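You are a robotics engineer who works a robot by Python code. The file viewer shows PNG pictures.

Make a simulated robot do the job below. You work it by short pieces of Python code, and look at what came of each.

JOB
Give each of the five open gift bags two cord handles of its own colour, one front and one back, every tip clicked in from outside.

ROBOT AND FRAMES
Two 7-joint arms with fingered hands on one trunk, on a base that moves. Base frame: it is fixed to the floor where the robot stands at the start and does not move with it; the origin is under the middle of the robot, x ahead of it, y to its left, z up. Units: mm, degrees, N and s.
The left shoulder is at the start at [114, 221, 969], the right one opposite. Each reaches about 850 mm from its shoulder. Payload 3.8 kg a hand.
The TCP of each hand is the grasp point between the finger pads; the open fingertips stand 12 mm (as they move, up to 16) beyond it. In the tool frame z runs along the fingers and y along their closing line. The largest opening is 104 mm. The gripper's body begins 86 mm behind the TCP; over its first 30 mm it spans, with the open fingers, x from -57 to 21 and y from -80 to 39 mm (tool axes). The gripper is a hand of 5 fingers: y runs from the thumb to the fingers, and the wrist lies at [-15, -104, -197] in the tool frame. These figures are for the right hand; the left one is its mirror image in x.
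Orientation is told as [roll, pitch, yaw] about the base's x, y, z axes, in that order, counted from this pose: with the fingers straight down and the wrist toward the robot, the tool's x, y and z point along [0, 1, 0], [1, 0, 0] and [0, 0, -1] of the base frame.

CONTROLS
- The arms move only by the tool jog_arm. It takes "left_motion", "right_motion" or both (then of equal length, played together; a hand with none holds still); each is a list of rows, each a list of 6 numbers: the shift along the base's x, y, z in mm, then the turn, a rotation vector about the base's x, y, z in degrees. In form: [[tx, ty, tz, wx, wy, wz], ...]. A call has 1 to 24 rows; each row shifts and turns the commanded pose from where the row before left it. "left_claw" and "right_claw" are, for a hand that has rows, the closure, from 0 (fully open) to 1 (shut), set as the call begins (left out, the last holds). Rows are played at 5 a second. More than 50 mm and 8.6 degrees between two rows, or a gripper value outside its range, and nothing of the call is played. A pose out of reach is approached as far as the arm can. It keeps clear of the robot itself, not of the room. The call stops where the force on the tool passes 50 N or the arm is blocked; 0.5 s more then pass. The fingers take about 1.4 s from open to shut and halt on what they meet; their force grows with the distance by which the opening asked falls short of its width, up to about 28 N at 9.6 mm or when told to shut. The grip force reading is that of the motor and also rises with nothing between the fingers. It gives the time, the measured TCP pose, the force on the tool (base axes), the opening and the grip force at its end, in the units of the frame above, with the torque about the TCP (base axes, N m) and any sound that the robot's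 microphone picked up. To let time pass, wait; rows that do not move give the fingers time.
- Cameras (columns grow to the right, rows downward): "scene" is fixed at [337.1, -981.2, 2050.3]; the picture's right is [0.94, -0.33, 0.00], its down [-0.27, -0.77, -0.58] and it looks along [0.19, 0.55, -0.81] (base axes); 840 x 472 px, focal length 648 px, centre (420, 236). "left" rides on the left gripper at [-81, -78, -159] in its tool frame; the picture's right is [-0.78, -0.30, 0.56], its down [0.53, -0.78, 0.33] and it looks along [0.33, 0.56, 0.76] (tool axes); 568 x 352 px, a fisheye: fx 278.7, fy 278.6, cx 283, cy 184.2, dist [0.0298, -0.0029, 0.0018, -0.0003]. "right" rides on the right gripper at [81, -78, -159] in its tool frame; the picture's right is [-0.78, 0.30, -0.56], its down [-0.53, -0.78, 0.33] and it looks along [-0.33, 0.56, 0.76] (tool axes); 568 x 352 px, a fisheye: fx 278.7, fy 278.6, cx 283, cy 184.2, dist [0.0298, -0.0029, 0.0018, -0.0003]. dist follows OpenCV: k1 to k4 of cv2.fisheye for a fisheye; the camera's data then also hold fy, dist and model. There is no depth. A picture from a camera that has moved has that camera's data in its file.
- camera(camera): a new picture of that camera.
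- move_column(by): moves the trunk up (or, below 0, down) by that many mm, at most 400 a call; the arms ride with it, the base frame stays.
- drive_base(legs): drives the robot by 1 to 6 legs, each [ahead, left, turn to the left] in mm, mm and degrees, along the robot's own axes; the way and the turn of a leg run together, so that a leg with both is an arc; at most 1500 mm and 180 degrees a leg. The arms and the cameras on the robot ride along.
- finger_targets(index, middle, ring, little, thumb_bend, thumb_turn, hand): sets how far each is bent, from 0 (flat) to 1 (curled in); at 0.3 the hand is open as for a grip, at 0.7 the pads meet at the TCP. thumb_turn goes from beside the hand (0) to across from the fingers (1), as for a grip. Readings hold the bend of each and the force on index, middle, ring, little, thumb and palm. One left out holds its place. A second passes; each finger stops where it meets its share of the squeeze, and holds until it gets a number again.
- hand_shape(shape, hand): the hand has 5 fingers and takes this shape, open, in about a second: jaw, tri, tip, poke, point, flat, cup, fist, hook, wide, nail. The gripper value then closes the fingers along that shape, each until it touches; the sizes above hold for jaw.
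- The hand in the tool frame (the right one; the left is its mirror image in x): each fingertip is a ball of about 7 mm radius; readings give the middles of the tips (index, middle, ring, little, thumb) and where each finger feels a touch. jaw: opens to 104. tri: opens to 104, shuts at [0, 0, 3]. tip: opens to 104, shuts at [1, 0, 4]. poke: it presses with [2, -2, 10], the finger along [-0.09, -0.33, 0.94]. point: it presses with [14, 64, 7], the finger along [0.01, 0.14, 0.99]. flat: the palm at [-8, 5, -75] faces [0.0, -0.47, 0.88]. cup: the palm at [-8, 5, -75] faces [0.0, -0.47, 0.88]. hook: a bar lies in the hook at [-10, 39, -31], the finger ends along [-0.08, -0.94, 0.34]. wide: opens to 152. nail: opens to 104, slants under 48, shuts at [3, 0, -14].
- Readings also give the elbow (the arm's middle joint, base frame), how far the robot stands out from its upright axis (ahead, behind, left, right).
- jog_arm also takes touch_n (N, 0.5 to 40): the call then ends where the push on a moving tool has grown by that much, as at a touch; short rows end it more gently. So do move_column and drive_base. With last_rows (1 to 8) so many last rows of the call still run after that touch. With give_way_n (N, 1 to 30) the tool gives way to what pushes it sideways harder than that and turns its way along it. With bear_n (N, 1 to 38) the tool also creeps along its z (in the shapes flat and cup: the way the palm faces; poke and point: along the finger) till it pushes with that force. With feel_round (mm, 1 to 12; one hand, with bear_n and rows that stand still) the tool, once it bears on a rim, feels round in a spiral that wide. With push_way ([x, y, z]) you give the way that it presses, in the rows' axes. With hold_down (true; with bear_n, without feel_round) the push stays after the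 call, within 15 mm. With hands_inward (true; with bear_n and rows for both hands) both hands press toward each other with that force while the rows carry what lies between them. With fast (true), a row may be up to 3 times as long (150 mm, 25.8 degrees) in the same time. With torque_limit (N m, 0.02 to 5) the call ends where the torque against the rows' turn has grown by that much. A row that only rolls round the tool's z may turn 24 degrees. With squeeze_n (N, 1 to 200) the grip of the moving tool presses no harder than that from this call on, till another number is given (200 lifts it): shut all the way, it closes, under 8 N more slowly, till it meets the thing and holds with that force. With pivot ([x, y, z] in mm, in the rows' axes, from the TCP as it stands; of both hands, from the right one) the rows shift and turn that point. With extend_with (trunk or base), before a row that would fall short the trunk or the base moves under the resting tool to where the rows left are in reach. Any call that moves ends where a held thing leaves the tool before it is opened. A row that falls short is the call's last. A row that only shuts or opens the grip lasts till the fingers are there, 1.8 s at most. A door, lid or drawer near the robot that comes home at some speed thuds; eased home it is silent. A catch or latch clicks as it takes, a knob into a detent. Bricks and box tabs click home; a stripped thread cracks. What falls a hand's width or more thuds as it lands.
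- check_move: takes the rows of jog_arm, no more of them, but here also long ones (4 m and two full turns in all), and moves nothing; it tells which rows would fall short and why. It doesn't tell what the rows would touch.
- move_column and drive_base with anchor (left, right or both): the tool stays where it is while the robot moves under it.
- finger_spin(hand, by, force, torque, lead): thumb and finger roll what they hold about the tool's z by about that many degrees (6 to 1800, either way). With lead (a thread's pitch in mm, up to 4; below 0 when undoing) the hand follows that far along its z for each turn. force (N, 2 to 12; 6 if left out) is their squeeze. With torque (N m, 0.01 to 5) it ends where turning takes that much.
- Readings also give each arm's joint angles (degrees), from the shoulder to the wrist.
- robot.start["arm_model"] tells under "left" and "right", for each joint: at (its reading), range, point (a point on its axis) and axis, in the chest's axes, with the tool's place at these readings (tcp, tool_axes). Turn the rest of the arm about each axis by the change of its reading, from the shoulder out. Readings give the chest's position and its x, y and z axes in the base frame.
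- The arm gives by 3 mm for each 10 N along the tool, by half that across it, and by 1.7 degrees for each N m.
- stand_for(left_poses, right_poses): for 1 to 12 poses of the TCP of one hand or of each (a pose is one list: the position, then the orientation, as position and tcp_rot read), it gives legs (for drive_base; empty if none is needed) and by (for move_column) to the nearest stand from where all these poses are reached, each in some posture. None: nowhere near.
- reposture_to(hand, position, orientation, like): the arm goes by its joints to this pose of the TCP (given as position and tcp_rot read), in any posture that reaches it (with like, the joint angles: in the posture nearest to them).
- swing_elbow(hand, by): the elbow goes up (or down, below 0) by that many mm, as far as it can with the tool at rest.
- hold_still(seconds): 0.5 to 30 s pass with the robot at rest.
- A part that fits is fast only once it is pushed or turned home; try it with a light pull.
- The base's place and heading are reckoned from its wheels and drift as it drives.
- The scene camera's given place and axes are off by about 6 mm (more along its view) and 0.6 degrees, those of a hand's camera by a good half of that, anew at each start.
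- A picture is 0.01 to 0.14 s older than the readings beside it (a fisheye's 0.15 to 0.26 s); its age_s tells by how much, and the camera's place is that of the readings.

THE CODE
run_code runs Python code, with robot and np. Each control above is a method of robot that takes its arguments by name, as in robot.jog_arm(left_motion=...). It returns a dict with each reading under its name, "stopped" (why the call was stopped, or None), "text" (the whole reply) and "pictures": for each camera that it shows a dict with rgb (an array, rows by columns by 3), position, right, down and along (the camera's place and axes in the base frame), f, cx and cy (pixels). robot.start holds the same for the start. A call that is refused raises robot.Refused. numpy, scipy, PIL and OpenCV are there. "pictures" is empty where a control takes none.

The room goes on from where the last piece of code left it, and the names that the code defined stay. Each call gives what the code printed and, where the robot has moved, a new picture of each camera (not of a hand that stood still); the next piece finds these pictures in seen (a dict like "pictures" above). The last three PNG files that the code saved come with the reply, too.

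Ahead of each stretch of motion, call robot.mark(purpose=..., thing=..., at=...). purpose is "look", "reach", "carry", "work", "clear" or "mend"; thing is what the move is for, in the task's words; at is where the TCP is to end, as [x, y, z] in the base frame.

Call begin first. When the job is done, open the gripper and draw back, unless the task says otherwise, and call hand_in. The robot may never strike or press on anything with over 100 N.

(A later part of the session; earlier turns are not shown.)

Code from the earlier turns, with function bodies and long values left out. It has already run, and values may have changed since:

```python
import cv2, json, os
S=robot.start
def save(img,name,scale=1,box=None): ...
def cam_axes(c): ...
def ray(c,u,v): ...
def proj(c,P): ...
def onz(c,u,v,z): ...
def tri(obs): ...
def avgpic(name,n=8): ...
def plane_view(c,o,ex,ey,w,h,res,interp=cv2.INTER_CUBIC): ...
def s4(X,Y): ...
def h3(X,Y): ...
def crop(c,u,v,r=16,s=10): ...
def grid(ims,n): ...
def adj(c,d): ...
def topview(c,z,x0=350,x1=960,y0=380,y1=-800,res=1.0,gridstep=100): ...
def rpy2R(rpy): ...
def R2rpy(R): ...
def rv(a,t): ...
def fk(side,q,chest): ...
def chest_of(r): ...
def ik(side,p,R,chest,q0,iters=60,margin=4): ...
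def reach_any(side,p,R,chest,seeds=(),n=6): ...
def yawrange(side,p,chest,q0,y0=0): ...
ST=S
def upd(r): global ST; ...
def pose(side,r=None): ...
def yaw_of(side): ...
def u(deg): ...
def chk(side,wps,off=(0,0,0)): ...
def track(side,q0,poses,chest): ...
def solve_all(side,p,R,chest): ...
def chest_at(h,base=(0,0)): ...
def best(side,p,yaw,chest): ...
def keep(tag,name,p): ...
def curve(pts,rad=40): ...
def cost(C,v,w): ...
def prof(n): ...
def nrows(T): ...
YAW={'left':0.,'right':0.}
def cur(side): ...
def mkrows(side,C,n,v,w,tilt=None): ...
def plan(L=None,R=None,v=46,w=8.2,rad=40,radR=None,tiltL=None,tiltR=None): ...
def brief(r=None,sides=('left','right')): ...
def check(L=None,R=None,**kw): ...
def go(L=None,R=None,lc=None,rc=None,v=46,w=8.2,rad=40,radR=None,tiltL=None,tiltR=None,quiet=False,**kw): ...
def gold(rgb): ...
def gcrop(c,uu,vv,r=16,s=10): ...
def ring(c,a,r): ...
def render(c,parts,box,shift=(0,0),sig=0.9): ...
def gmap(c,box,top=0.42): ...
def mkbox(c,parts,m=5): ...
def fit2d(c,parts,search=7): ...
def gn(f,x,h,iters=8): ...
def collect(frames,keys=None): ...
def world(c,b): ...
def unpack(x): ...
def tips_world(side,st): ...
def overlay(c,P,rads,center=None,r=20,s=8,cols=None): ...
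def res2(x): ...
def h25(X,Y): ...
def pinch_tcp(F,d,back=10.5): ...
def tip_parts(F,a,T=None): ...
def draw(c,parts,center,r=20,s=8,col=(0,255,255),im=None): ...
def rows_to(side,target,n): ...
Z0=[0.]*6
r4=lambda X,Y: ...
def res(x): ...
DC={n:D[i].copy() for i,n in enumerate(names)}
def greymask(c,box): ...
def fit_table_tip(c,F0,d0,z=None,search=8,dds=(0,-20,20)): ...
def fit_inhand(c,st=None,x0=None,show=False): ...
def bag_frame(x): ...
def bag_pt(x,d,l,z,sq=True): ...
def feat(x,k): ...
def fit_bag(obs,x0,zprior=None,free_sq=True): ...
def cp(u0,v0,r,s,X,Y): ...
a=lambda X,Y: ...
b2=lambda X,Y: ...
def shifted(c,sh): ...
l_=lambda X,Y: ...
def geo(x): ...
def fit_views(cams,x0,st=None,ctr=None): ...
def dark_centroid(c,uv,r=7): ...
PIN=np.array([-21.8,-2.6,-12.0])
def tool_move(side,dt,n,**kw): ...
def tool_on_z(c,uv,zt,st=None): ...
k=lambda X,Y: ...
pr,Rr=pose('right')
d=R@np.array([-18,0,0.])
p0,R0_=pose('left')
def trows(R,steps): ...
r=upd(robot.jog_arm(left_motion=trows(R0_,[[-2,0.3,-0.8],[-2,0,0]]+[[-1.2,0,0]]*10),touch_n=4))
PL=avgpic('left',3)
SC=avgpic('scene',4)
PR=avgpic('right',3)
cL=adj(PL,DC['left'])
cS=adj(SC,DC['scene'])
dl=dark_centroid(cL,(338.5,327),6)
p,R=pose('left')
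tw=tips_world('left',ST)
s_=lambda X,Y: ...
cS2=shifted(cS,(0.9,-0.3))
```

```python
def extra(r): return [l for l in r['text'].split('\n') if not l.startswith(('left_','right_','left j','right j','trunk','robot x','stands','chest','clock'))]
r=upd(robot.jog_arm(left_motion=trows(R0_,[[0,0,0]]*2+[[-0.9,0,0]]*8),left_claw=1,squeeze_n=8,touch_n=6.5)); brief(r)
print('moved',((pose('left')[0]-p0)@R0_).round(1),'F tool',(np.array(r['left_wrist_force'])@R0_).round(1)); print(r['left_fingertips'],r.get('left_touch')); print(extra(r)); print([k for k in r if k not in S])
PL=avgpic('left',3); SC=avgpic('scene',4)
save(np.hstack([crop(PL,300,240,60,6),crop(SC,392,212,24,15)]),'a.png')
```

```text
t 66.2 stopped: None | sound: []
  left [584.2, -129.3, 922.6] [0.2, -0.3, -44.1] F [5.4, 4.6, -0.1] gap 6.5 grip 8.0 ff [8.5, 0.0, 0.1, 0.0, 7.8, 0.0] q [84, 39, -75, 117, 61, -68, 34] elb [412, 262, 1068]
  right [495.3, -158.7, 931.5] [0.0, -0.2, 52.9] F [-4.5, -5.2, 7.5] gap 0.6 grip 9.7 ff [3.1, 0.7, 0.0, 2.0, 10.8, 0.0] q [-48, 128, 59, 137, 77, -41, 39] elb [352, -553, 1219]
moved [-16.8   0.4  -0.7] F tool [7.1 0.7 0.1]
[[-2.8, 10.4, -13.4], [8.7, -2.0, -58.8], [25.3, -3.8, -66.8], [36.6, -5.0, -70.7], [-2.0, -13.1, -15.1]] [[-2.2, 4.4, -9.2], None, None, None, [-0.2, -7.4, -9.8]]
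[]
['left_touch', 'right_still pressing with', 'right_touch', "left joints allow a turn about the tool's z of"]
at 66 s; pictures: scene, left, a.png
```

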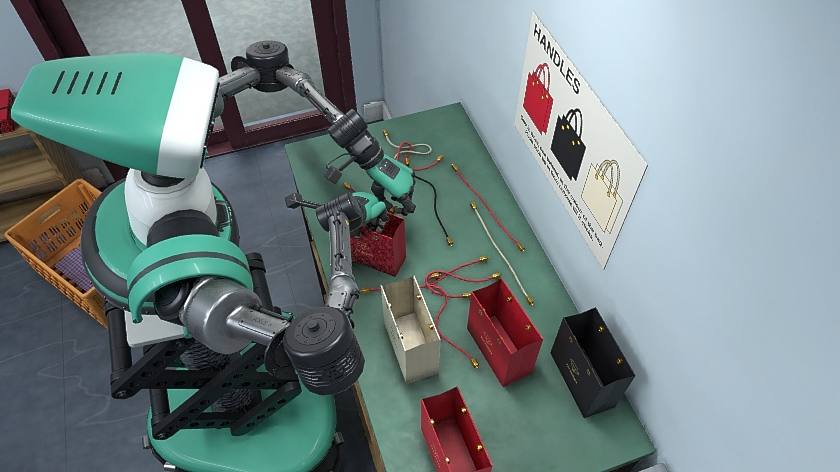

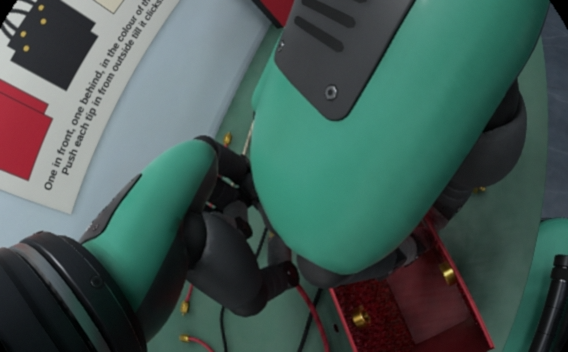

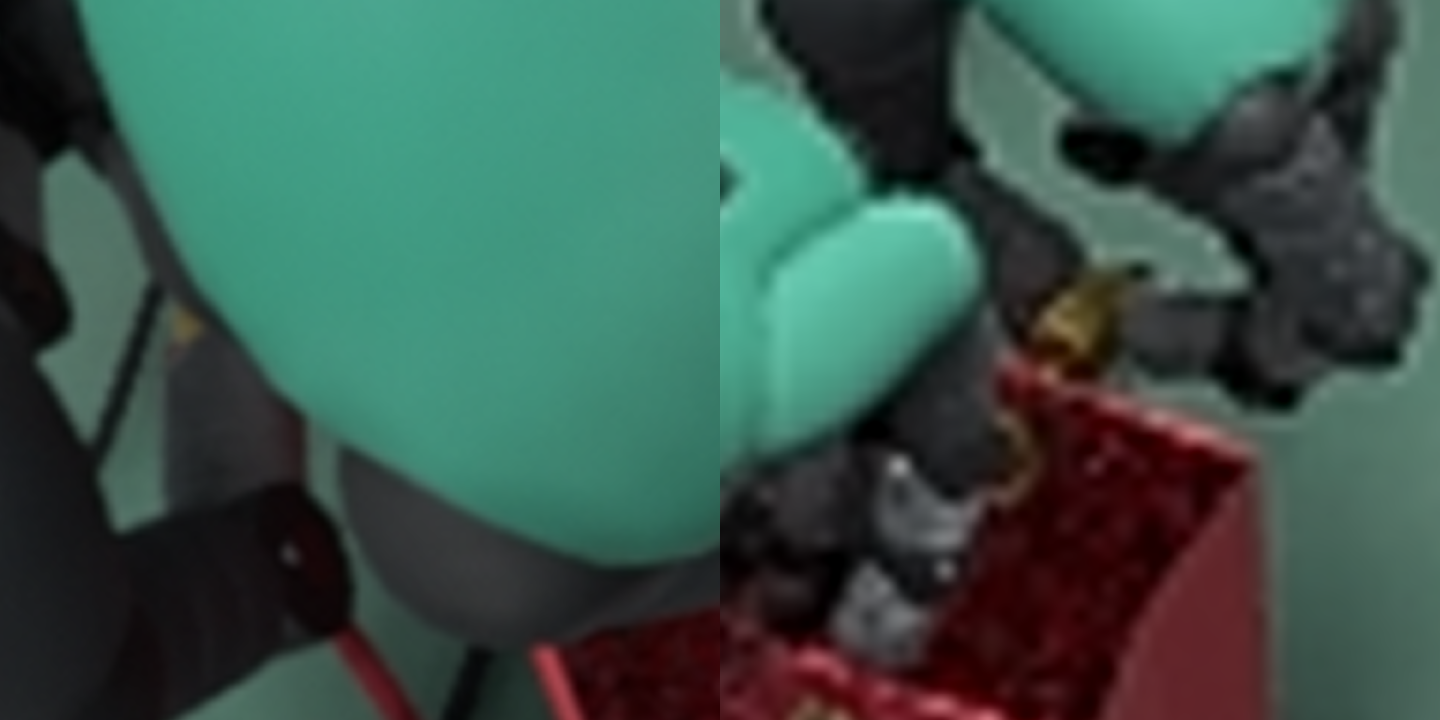

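```python
cL=adj(PL,DC['left']); cS=adj(SC,DC['scene']); p,R=pose('left'); tw=tips_world('left',ST)
dl=dark_centroid(cL,(333,327),5); DL=onz(cL,*dl,935.2); print('left dot',dl,DL.round(1),'tool',((DL-p)@R).round(1))
cS2=shifted(cS,(0.9,-0.3))
x,parts,e=fit_views([cS2],np.array([-13,-2.1,-12,-3,3.])); print(x.round(1),e)
ims=[]
for fx in(-14.7,-12.7,-10.7):
    F,a_=geo([fx,-2.1,-12,-3,3]); ims.append(draw(cS2,tip_parts(p+R@F,R@a_),np.array([392,210]),10,22))
save(np.hstack(ims),'a.png')
PR=avgpic('right',3); cR=adj(PR,DC['right'])
save(np.hstack([crop(PL,400,290,90,4),crop(PR,260,205,120,3)]),'b.png')
print(ST['left_ft_torque'],ST['right_ft_torque'])
```

```text
left dot [335.75221239 327.76302852] [521.4 -91.1 935.2] tool [-16.2 -71.7 -13. ]
[ 41.7 -29.5  59.3  23.9  42.6] 2.4582725
[-0.06, 0.07, -0.03] [-0.05, -0.07, -0.03]
at 66 s; pictures: a.png, b.png
```

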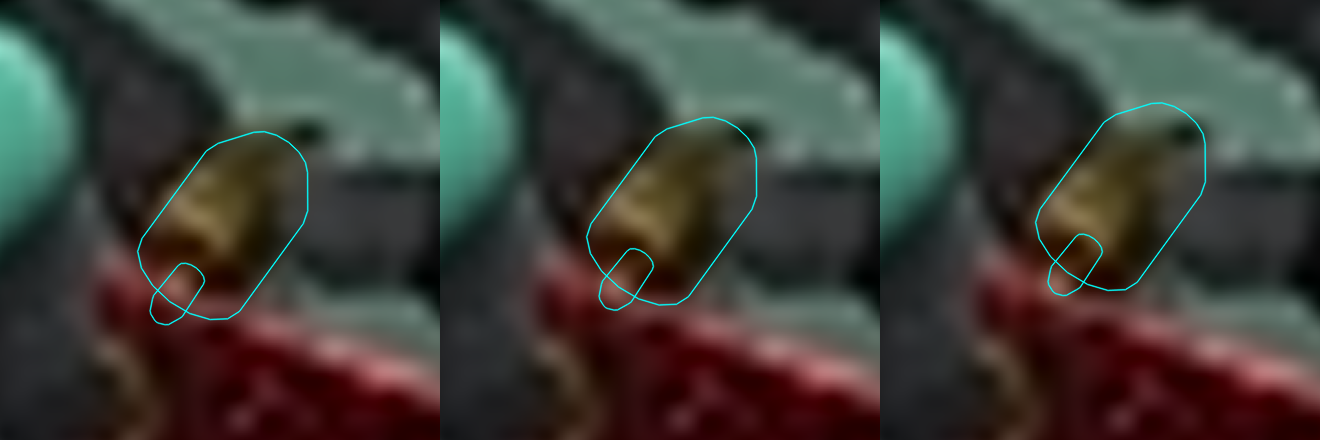

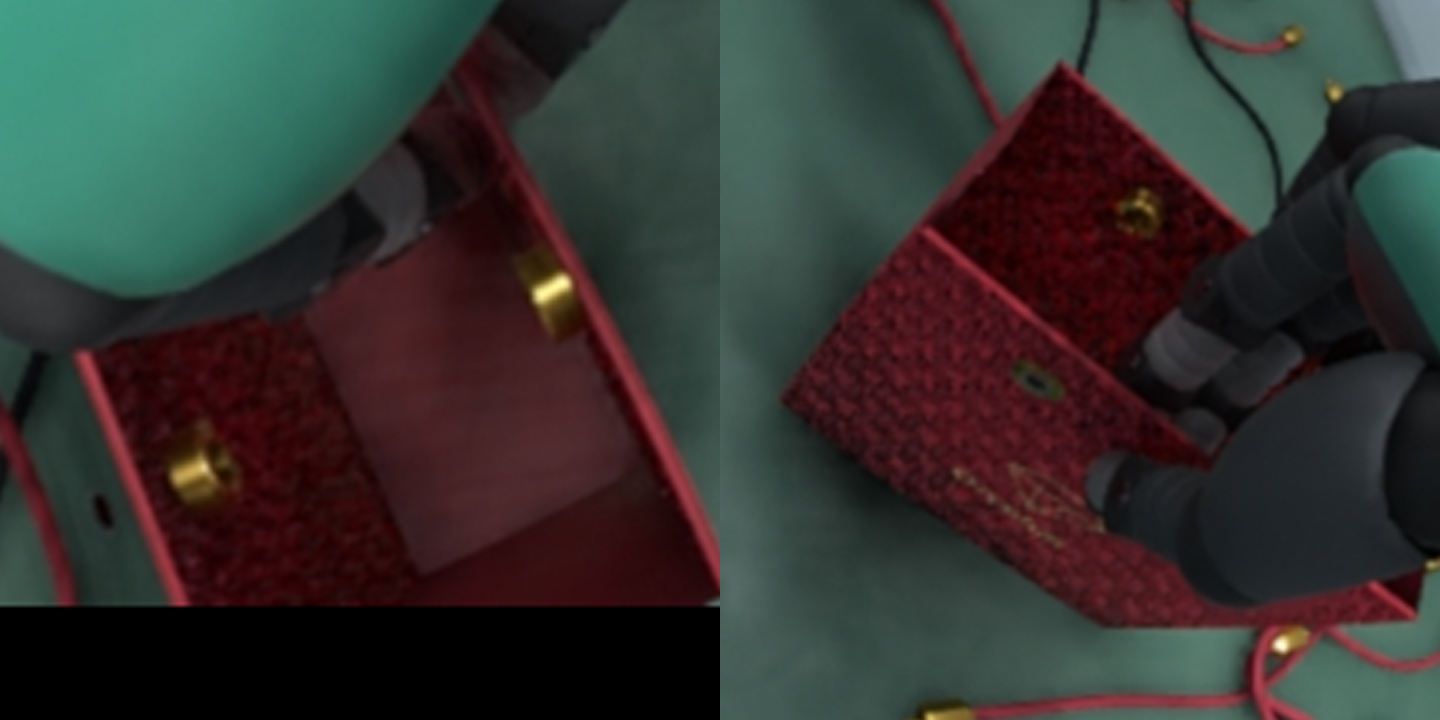

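```python
r=upd(robot.jog_arm(left_motion=trows(R0_,[[0,0,0]]*2+[[-0.9,0,0]]*7),left_claw=1,squeeze_n=12,touch_n=5)); brief(r)
print('moved',((pose('left')[0]-p0)@R0_).round(1),'F tool',(np.array(r['left_wrist_force'])@R0_).round(1)); print(r['left_fingertips'],r.get('left_touch')); print(extra(r)); print([k for k in r if k not in S])
PL=avgpic('left',3); SC=avgpic('scene',4)
save(np.hstack([crop(PL,300,280,60,6),crop(SC,392,212,24,15)]),'a.png')
```

```text
t 68.6 stopped: None | sound: []
  left [579.9, -133.8, 923.0] [0.2, -0.2, -43.8] F [8.4, 4.4, 1.5] gap 6.9 grip 11.8 ff [14.4, 0.0, 0.0, 0.0, 9.8, 0.0] q [84, 38, -75, 118, 61, -69, 35] elb [412, 259, 1066]
  right [494.8, -159.1, 927.3] [0.3, 0.0, 52.8] F [-8.3, -3.9, 6.2] gap 0.9 grip 10.0 ff [2.9, 0.1, 0.1, 0.2, 11.6, 0.0] q [-49, 128, 59, 137, 76, -41, 39] elb [352, -555, 1219]
moved [-23.1   0.5  -1.1] F tool [ 9.   3.  -1.5]
[[-2.8, 10.0, -14.2], [8.7, -2.0, -58.8], [25.3, -3.8, -66.8], [36.6, -5.0, -70.7], [-4.0, -11.6, -15.3]] [[-2.5, 4.9, -10.3], None, None, None, [-2.0, -6.9, -9.3]]
[]
['left_touch', 'right_still pressing with', 'right_touch', "left joints allow a turn about the tool's z of"]
at 69 s; pictures: scene, right, left, a.png
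```

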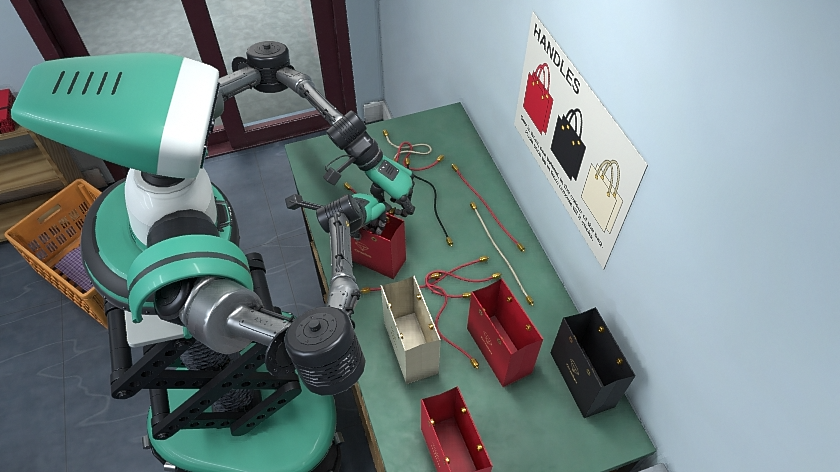

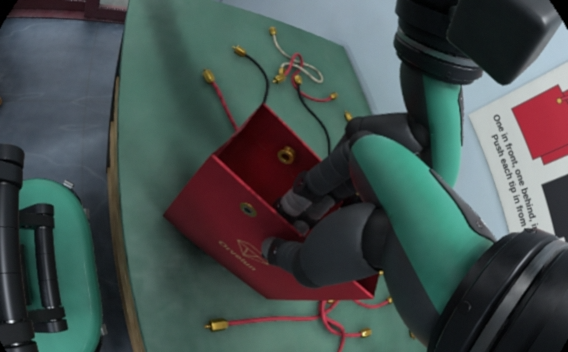

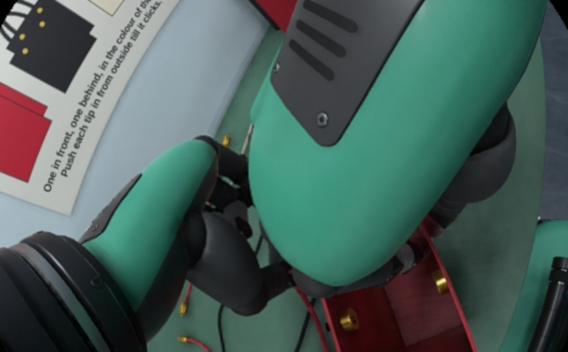

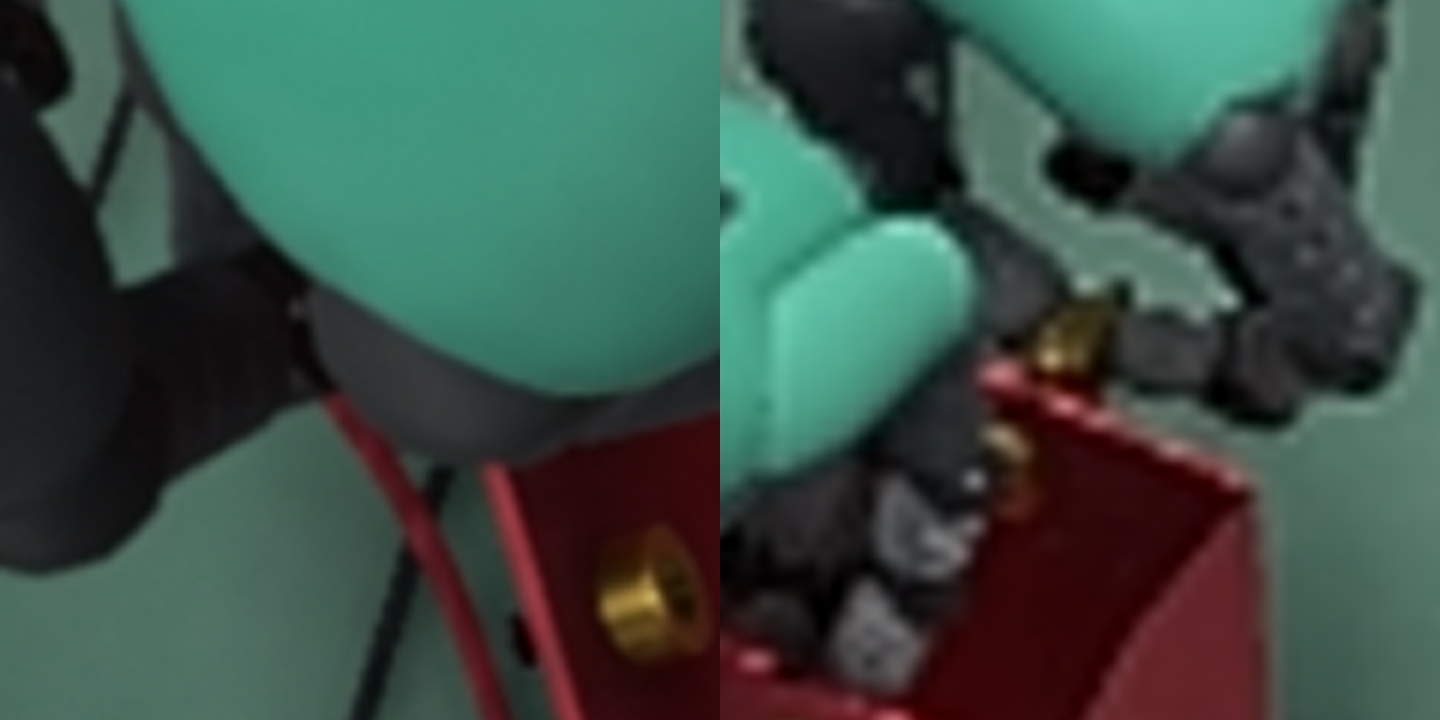

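```python
r=upd(robot.jog_arm(right_motion=[Z0]*2,right_claw=1,squeeze_n=22)); brief(r)
r=upd(robot.jog_arm(right_motion=[Z0]*6,bear_n=16,hold_down=True)); brief(r); print(r.get('right_touch'),extra(r))
print('moved',((pose('left')[0]-p0)@R0_).round(1),'F tool',(np.array(r['left_wrist_force'])@R0_).round(1))
PL=avgpic('left',3); SC=avgpic('scene',4)
save(np.hstack([crop(PL,340,280,90,4),crop(SC,392,212,24,15)]),'a.png')
```

```text
t 69.1 stopped: None | sound: []
  left [580.1, -134.2, 922.5] [0.2, -0.2, -43.8] F [8.0, 3.8, 0.8] gap 6.9 grip 11.8 ff [14.3, 0.1, 0.0, 0.1, 10.2, 0.1] q [84, 38, -75, 118, 61, -69, 35] elb [412, 259, 1066]
  right [493.5, -159.1, 926.2] [0.3, 0.0, 52.8] F [-6.9, -6.1, 6.1] gap 0.0 grip 21.7 ff [9.9, 1.6, 0.0, 0.6, 21.1, 0.1] q [-49, 128, 59, 137, 76, -41, 40] elb [352, -555, 1219]
t 70.5 stopped: None | sound: []
  left [579.8, -134.0, 922.8] [0.2, -0.2, -43.8] F [9.2, 4.1, -0.1] gap 6.9 grip 12.0 ff [14.3, 0.0, 0.0, 0.0, 10.0, 0.0] q [84, 38, -75, 117, 61, -69, 35] elb [412, 259, 1066]
  right [492.8, -158.5, 925.4] [0.1, -0.2, 53.0] F [-8.5, -6.0, 14.4] gap 0.1 grip 21.7 ff [10.4, 2.6, 0.0, 0.9, 24.3, 0.0] q [-49, 129, 58, 137, 76, -40, 40] elb [352, -551, 1217]
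[[5.5, -1.6, 3.0], [-10.1, -2.9, 0.8], None, [-40.8, -3.3, -12.3], [1.2, -3.9, 2.1]] []
moved [-23.3   0.6  -0.9] F tool [9.3 3.8 0.2]
at 71 s; pictures: scene, a.png
```

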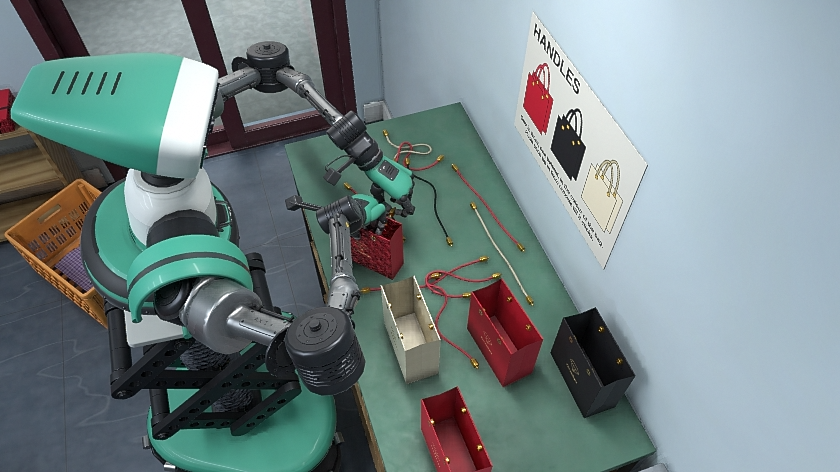

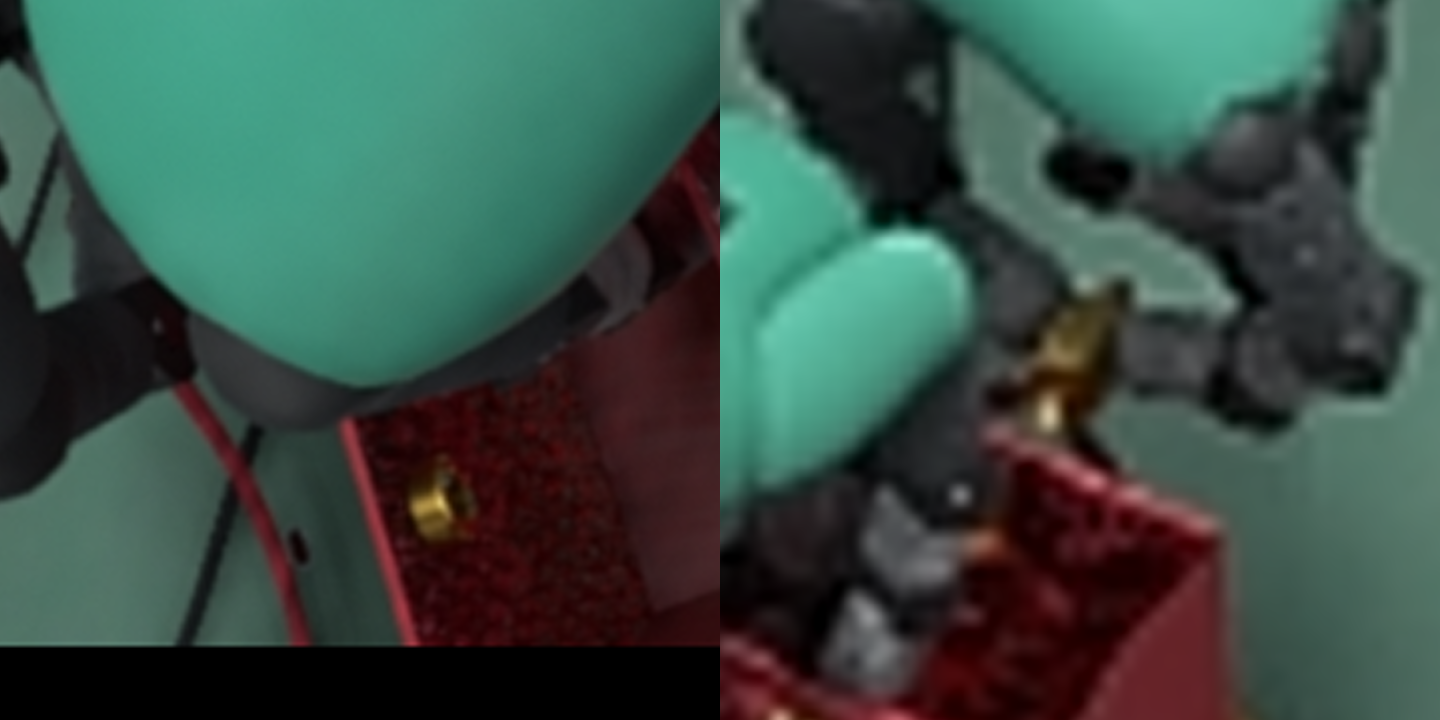

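```python
cL=adj(PL,DC['left']); cS=adj(SC,DC['scene']); p,R=pose('left'); PR=avgpic('right',3); cR=adj(PR,DC['right'])
k=lambda X,Y:cp(340,280,90,4,X,Y)
DL=onz(cL,*k(299,547),935.2); print('left dot',DL.round(1),'tool',((DL-p)@R).round(1))
A_,B_=onz(cL,*k(349,424),952.7),onz(cL,*k(411,643),952.7); v=B_-A_; Nn=np.degrees(np.arctan2(v[1],v[0]))-90; print('rim normal',Nn)
ERn=DL-70*u(Nn+90); print('right eyelet',ERn.round(1),((ERn-p)@R).round(1))
s_=lambda X,Y:cp(392,212,24,15,X-720,Y); cS2=shifted(cS,(0.9,-0.3))
print('head',((onz(cS2,*s_(1047,413),934.8)-p)@R).round(1))
ce=np.array([390,213]); ims=[crop(SC,*ce,8,30)]
for fx in(-14.7,-12.7):
    F,a_=geo([fx,-2.1,-12,-3,3]); im=draw(cS2,tip_parts(p+R@F,R@a_),ce,8,30); ims.append(draw(cS2,[ring(ERn,u(Nn),2.7)],ce,8,30,(255,0,255),im))
save(np.hstack(ims),'a.png')
```

```text
left dot [523.1 -92.5 935.2] tool [ -9.2 -69.6 -12.7]
rim normal 40.461988367341064
right eyelet [ 568.5 -145.7  935.2] [-16.2   0.  -12.5]
head [-16.7  -0.3 -12.1]
at 71 s; pictures: a.png
```

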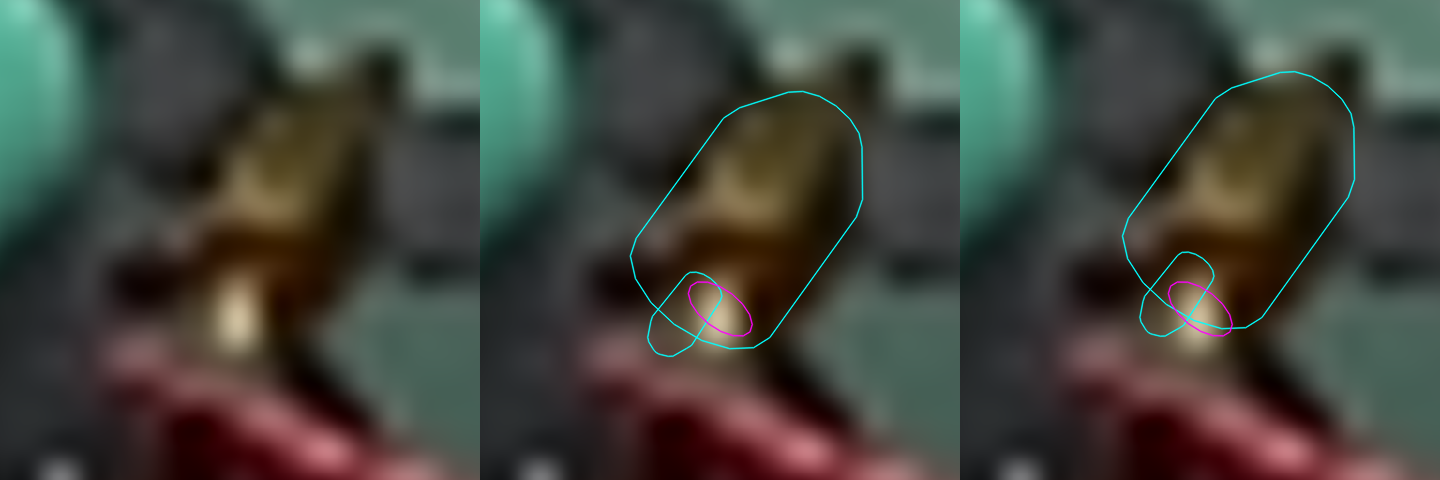

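```python
d=R@np.array([0.3,3.0,0])
r=upd(robot.jog_arm(left_motion=[[d[0]/3,d[1]/3,0,0,0,-2.0]]*3+[Z0]*2,left_claw=1,squeeze_n=16)); brief(r); p1,R1=pose('left')
print('F tool',(np.array(r['left_mean force'])@R1).round(1),r['left_fingertips'][0],r['left_fingertips'][4],r.get('left_touch'),extra(r))
F0_=(np.array(r['left_mean force'])@R1)[0]
if r['left_finger_gap']>4 and not extra(r):
    r=upd(robot.jog_arm(left_motion=trows(R1,[[-0.9,0,0]]*8),touch_n=float(max(2,15.5-F0_)),last_rows=1)); brief(r)
    print('moved',((pose('left')[0]-p1)@R1).round(1),'F tool',(np.array(r['left_wrist_force'])@R1).round(1)); print(r['left_fingertips'][0],r['left_fingertips'][4],r.get('left_touch')); print(extra(r))
PL=avgpic('left',3); SC=avgpic('scene',4)
save(np.hstack([crop(PL,340,280,90,4),crop(SC,390,214,12,30)]),'a.png')
```

```text
t 71.6 stopped: None | sound: [('heard', 'snap')]
  left [581.2, -136.4, 923.8] [0.4, -0.4, -50.1] F [3.7, 1.4, 1.6] gap 6.4 grip 16.1 ff [15.7, 0.0, 0.1, 0.1, 13.8, 0.0] q [84, 38, -75, 116, 65, -67, 27] elb [412, 259, 1066]
  right [493.1, -158.2, 925.1] [0.0, -0.3, 53.0] F [-4.9, -4.2, 15.1] gap 0.3 grip 22.4 ff [12.0, 3.0, 0.1, 1.5, 23.3, 0.0] q [-49, 129, 58, 137, 75, -40, 40] elb [354, -550, 1221]
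F tool [ 4.3  1.3 -1.3] [-2.9, 8.1, -13.8] [-1.9, -11.3, -14.1] [[-1.5, 2.7, -10.3], None, None, None, [-0.6, -7.5, -8.2]] ['heard: snap']
at 72 s; pictures: scene, left, a.png
```

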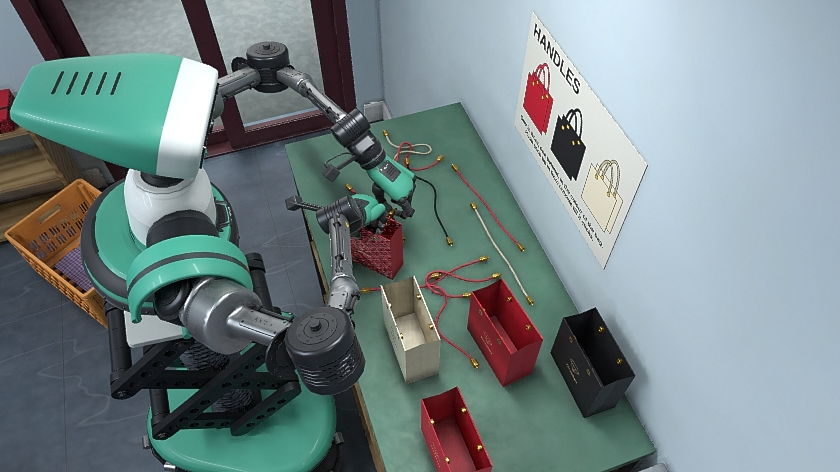

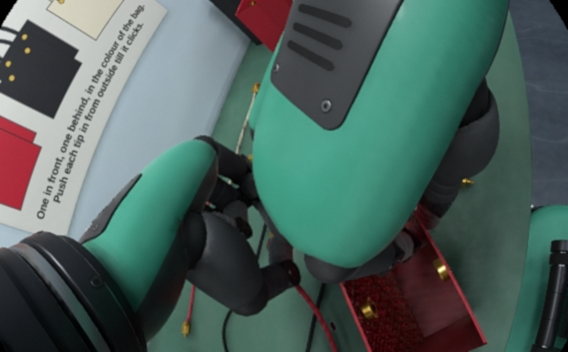

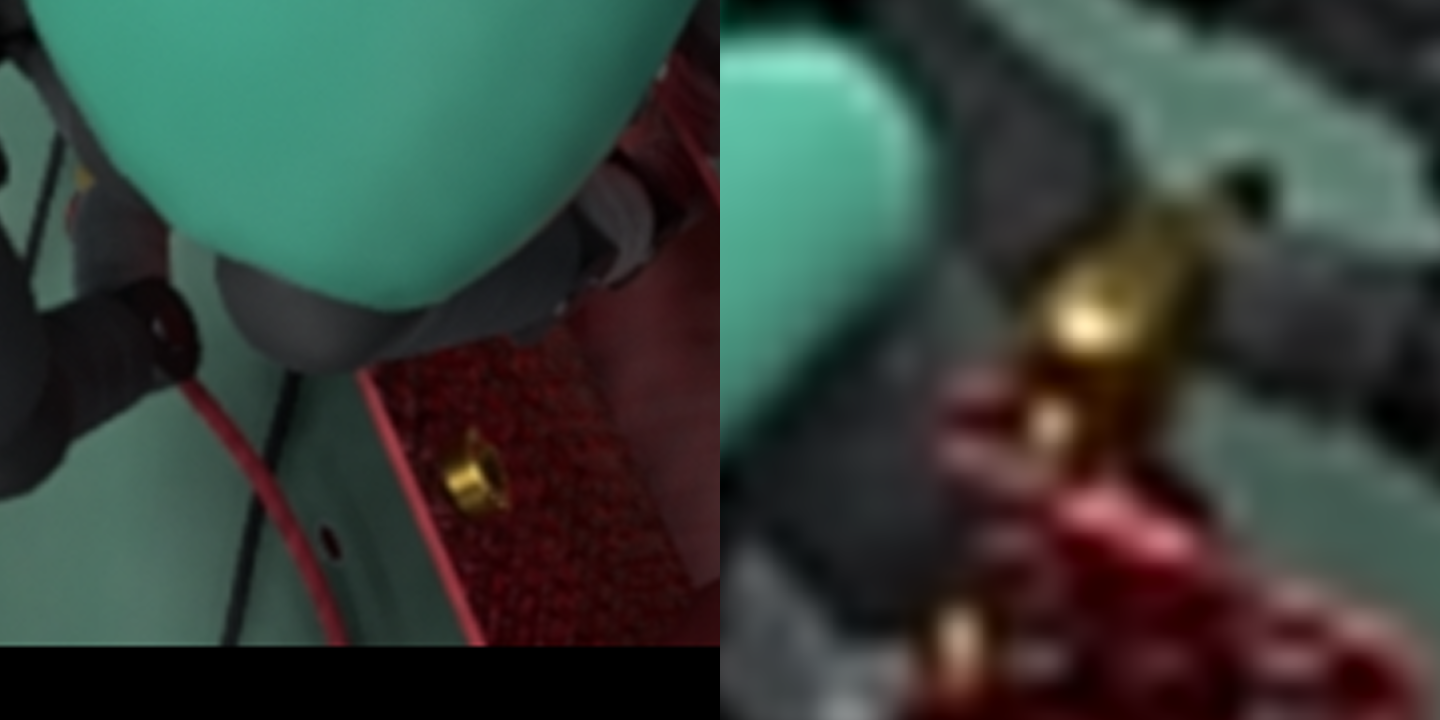

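```python
r=upd(robot.jog_arm(left_motion=trows(R1,[[1.0,0,0]]*5+[[0,0,0]]*2),touch_n=7.5)); brief(r)
print('moved',((pose('left')[0]-p1)@R1).round(1),'F tool',(np.array(r.get('left_mean force',r['left_wrist_force']))@R1).round(1),extra(r))
```

```text
t 73.3 stopped: None | sound: []
  left [582.3, -134.2, 924.0] [0.5, -0.3, -50.2] F [-1.3, -1.0, 2.1] gap 6.1 grip 16.5 ff [16.1, 0.1, 0.0, 0.0, 15.4, 0.0] q [84, 38, -75, 115, 65, -66, 26] elb [412, 262, 1063]
  right [495.6, -158.6, 923.9] [0.1, -0.4, 52.8] F [-1.3, -2.6, 15.1] gap 0.4 grip 22.5 ff [13.4, 3.5, 0.1, 2.2, 22.3, 0.0] q [-49, 129, 58, 137, 75, -40, 40] elb [355, -549, 1216]
moved [ 2.3 -1.  -0.2] F tool [-2.5  0.5 -1.2] []
at 73 s; pictures: scene
```

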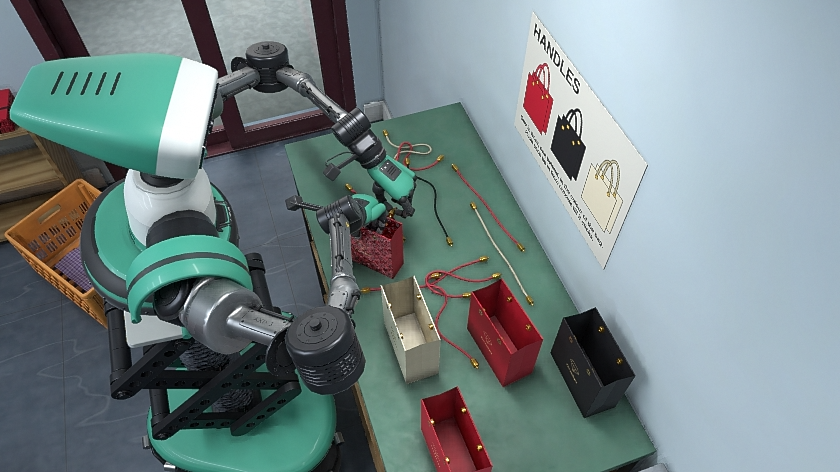

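```python
PR=avgpic('right',3); cR=adj(PR,DC['right']); ZT=806.0
def gold_blobs(c,zt=None,amin=12):
    g=(gold(c['rgb'])>0.25).astype(np.uint8); n,lab,st,ce=cv2.connectedComponentsWithStats(g)
    return [(ce[i],st[i,4],onz(c,*ce[i],zt or ZT)) for i in range(1,n) if st[i,4]>=amin]
print([(np.round(a_).tolist(),int(b_),np.round(P[:2]).tolist()) for a_,b_,P in gold_blobs(cR)])
P=min(gold_blobs(cR),key=lambda t:np.linalg.norm(t[2][:2]-[500,70]))[2]
F,d,q=fit_table_tip(cR,P+8*u(115),115); print(F,d,q)
FACE=np.array([-14.0,-1.0,0])
def tcp_for(F,d,yaw):
    return np.array([F[0],F[1],0])-rpy2R([0,0,yaw])@FACE
yaw=d-270; t=tcp_for(F,d,yaw); h=t-6*u(d)
Lw=[[588,-128,945,-50],[612,-100,968,-58],[565,10,925,-110],[h[0],h[1],826,yaw]]
print(check(Lw+[[t[0],t[1],793,yaw]]))
```

```text
[([272.0, 30.0], 39, [671.0, 226.0]), ([240.0, 50.0], 75, [585.0, 144.0]), ([280.0, 76.0], 105, [654.0, 106.0]), ([210.0, 78.0], 104, [526.0, 73.0]), ([298.0, 79.0], 44, [695.0, 108.0]), ([333.0, 96.0], 32, [779.0, 90.0]), ([348.0, 117.0], 54, [802.0, 47.0]), ([286.0, 157.0], 57, [622.0, -44.0]), ([248.0, 199.0], 15, [549.0, -100.0]), ([333.0, 301.0], 21, [641.0, -250.0]), ([390.0, 301.0], 23, [765.0, -292.0]), ([217.0, 327.0], 203, [479.0, -230.0]), ([366.0, 334.0], 70, [689.0, -318.0])]
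[523.81446084  80.25368788 806.        ] 103.44141122501351 0.9764704678394173
(17, 'every row is in reach')
at 73 s; pictures: scene
```

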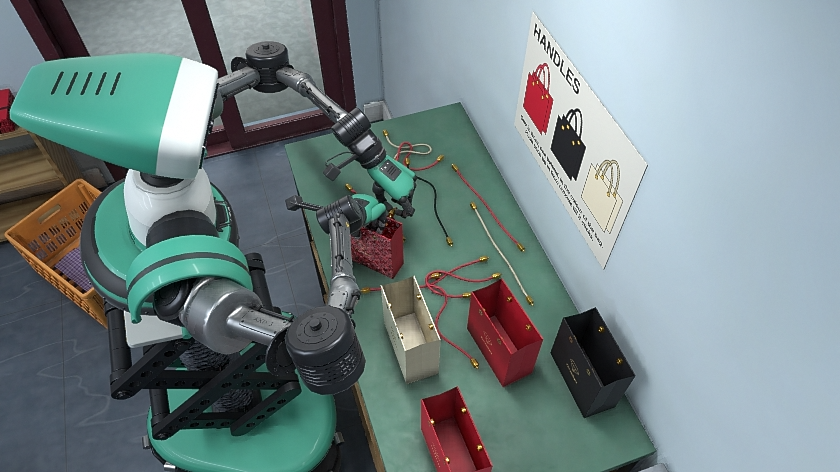

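```python
def go(L=None,R=None,lc=None,rc=None,v=46,w=8.2,rad=40,radR=None,tiltL=None,tiltR=None,quiet=False,wait=0,smooth=1,tail=0,**kw):
    pl,n=plan(L,R,v,w,rad,radR,tiltL,tiltR); RW={}
    for s,(rows,Q) in pl.items():
        A=np.array(rows)
        if smooth>1: A=np.array([np.convolve(A[:,k],np.ones(smooth)/smooth) for k in range(6)]).T
        RW[s]=[list(Z0)]*wait+A.tolist()+[list(Z0)]*tail
    n=len(next(iter(RW.values()))); k=int(np.ceil(n/24)); idx=np.linspace(0,n,k+1).round().astype(int); heard=[]
    for i,j in zip(idx[:-1],idx[1:]):
        a=dict(kw)
        for s in RW: a[s+'_motion']=RW[s][i:j]
        if lc is not None and i==0: a['left_claw']=lc
        if rc is not None and i==0: a['right_claw']=rc
        r=upd(robot.jog_arm(**a))
        for s in RW: YAW[s]+=sum(x[5] for x in RW[s][i:j]); cur(s)
        if r.get('heard'): heard.append(r['heard'])
        if r['stopped']: break
    if not quiet or r['stopped']: brief(r,tuple(pl))
    if heard: print('HEARD',heard)
    return r
robot.mark(purpose='reach',thing='second tip of the red cord',at=[float(t[0]),float(t[1]),793])
r=go(Lw,lc=0.79,wait=2,rad=[15,30,50])
PL=keep('hov3','left',avgpic('left',3)); cL=adj(PL,DC['left']); F,d,q=fit_table_tip(cL,F,d); print(F,d,q)
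save(draw(cL,tip_parts(F,u(d)),proj(cL,F-5*u(d)),30,7),'a.png')
```

```text
t 78.2 stopped: None | sound: []
  left [531.0, 61.3, 824.0] [-0.3, 0.2, -166.6] F [1.3, 0.2, -0.4] gap 21.6 grip 0.1 ff [0.0, 0.0, 0.1, 0.1, 0.0, 0.0] q [76, 44, -75, 92, 105, -107, -116] elb [389, 283, 1040]
[523.6793756   78.15396859 806.        ] 112.14302522436735 0.9679945184090339
at 78 s; pictures: scene, left, a.png
```

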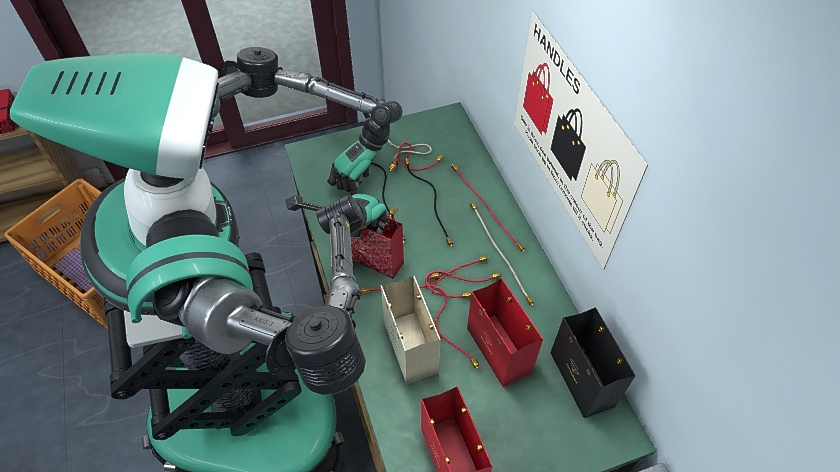

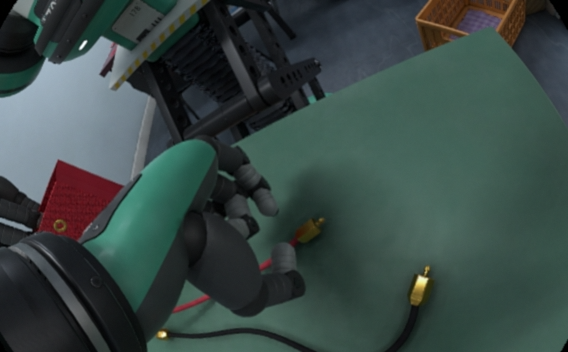

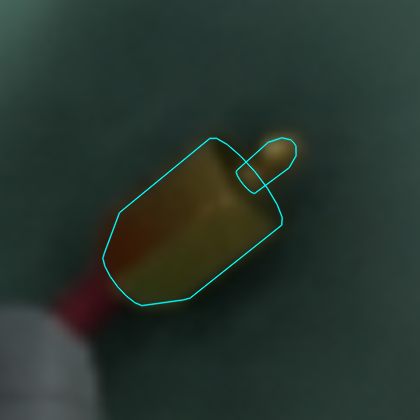

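```python
def near_yaw(d,ref):
    y=d+90; return y+360*np.round((ref-y)/360)
def descend(F,d,zlow=795.0):
    yaw=near_yaw(d,YAW['left']); t=tcp_for(F,d,yaw)
    go([[t[0],t[1],808,yaw],[t[0],t[1],zlow,yaw]],v=12,w=4,rad=6,quiet=True)
    r=upd(robot.jog_arm(left_motion=[Z0]*5,bear_n=3)); brief(r,('left',)); print(r.get('left_mean force'))
    return look_low(F,d)
def look_low(F,d):
    global PL,cL
    PL=avgpic('left',3); cL=adj(PL,DC['left']); p,R=pose('left')
    F,d,q=fit_table_tip(cL,F,d,z=p[2]+13.4,dds=(0,)); ft=(F-p)@R
    print('tip',F.round(1),round(d,1),'q',round(q,2),'face in tool',ft.round(1),'dyaw',round(near_yaw(d,YAW['left'])-YAW['left'],1))
    save(draw(cL,tip_parts(F,u(d)),np.array([280,228]),36,6),'a.png')
    return F,d,ft
F,d,ft=descend(F,d)
```

```text
t 81.8 stopped: None | sound: []
  left [525.5, 65.0, 792.5] [-0.2, 0.1, -157.9] F [-0.6, -0.3, 4.2] gap 21.5 grip 0.0 ff [3.6, 0.0, 0.0, 0.0, 0.3, 0.0] q [72, 46, -75, 92, 105, -100, -113] elb [372, 292, 1027]
[-0.11, 0.42, 1.19]
tip [521.5  76.6 805.9] 110.9 q 0.99 face in tool [-12.3  -0.7 -13.4] dyaw -1.2
at 82 s; pictures: scene, left, a.png
```

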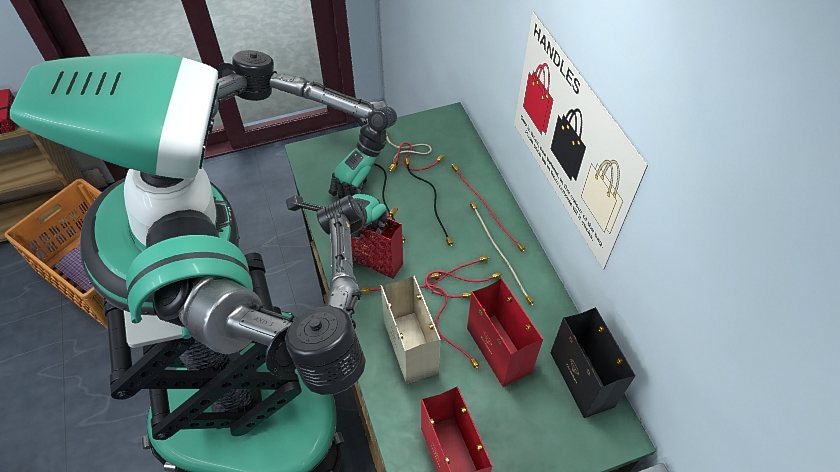

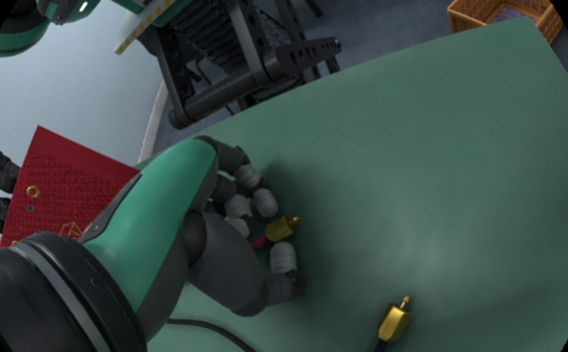

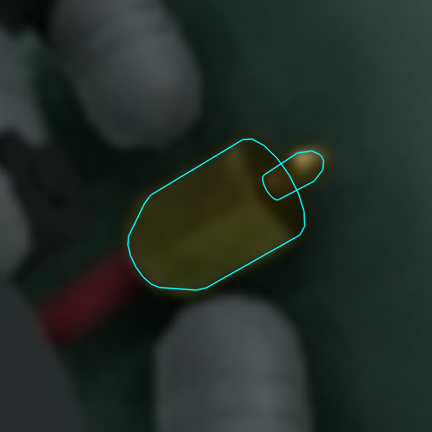

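```python
def shut(ft,d,want=-13.8):
    p,R=pose('left'); sh=R@np.array([ft[0]-want,np.clip(ft[1]+1.0,-3,3)*0.7,0]); dy=float(np.clip(near_yaw(d,YAW['left'])-YAW['left'],-8,8))
    if np.linalg.norm(sh)>2.2:
        upd(robot.jog_arm(left_motion=[[float(sh[0]),float(sh[1]),0,0,0,dy],Z0])); sh*=0; dy=0.
    r=upd(robot.jog_arm(left_motion=[[float(sh[0]),float(sh[1]),0,0,0,dy]]+[Z0]*3,left_claw=1,squeeze_n=5,bear_n=3)); cur('left'); brief(r,('left',)); print(r.get('left_touch'))
    return 7<r['left_finger_gap']<14
ok=shut(ft,d)
N=40.5; DLw=np.array([523.1,-92.5,935.2])
def standoff(E,N,dist):
    t=np.array(E)-rpy2R([0,0,N-90])@(PIN-[dist,0,0]); return [t[0],t[1],t[2],N-90]
so=standoff(DLw,N,22); c0=cur('left')
Lw=[[c0[0],c0[1],830,c0[3]],[565,5,900,-100],[so[0]+14,so[1]+14,so[2],so[3]-5],so]
if ok:
    robot.mark(purpose='carry',thing='second tip to the red gift bag\'s other eyelet',at=[float(x) for x in so[:3]])
    upd(robot.jog_arm(left_motion=[[0,0,8,0,0,0]]*2))
    r=go(Lw,v=30,rad=[20,50,15]); print(r.get('left_touch'))
    PL=avgpic('left',3); PR=avgpic('right',3); SC=avgpic('scene',4)
    save(np.hstack([crop(PL,320,215,72,5),crop(PR,290,140,72,5)]),'a.png')
```

```text
t 83.1 stopped: None | sound: []
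  left [526.6, 63.1, 791.3] [-0.2, 0.2, -158.8] F [0.2, 0.0, 1.4] gap 10.4 grip 5.2 ff [3.6, 0.1, 0.1, 0.0, 2.9, 0.0] q [72, 46, -75, 91, 104, -101, -113] elb [374, 291, 1030]
[[-3.9, 7.5, -11.6], None, None, None, [-2.8, -7.9, -12.2]]
t 87.8 stopped: None | sound: []
  left [558.2, -65.4, 921.7] [0.1, -0.1, -49.7] F [-0.1, 1.0, -0.4] gap 8.1 grip 4.6 ff [3.4, 0.0, 0.0, 0.0, 3.3, 0.1] q [80, 53, -70, 126, 69, -65, 22] elb [362, 318, 1067]
[[-1.6, 5.1, -10.4], None, None, None, [-3.6, -6.7, -10.2]]
at 88 s; pictures: scene, left, a.png
```

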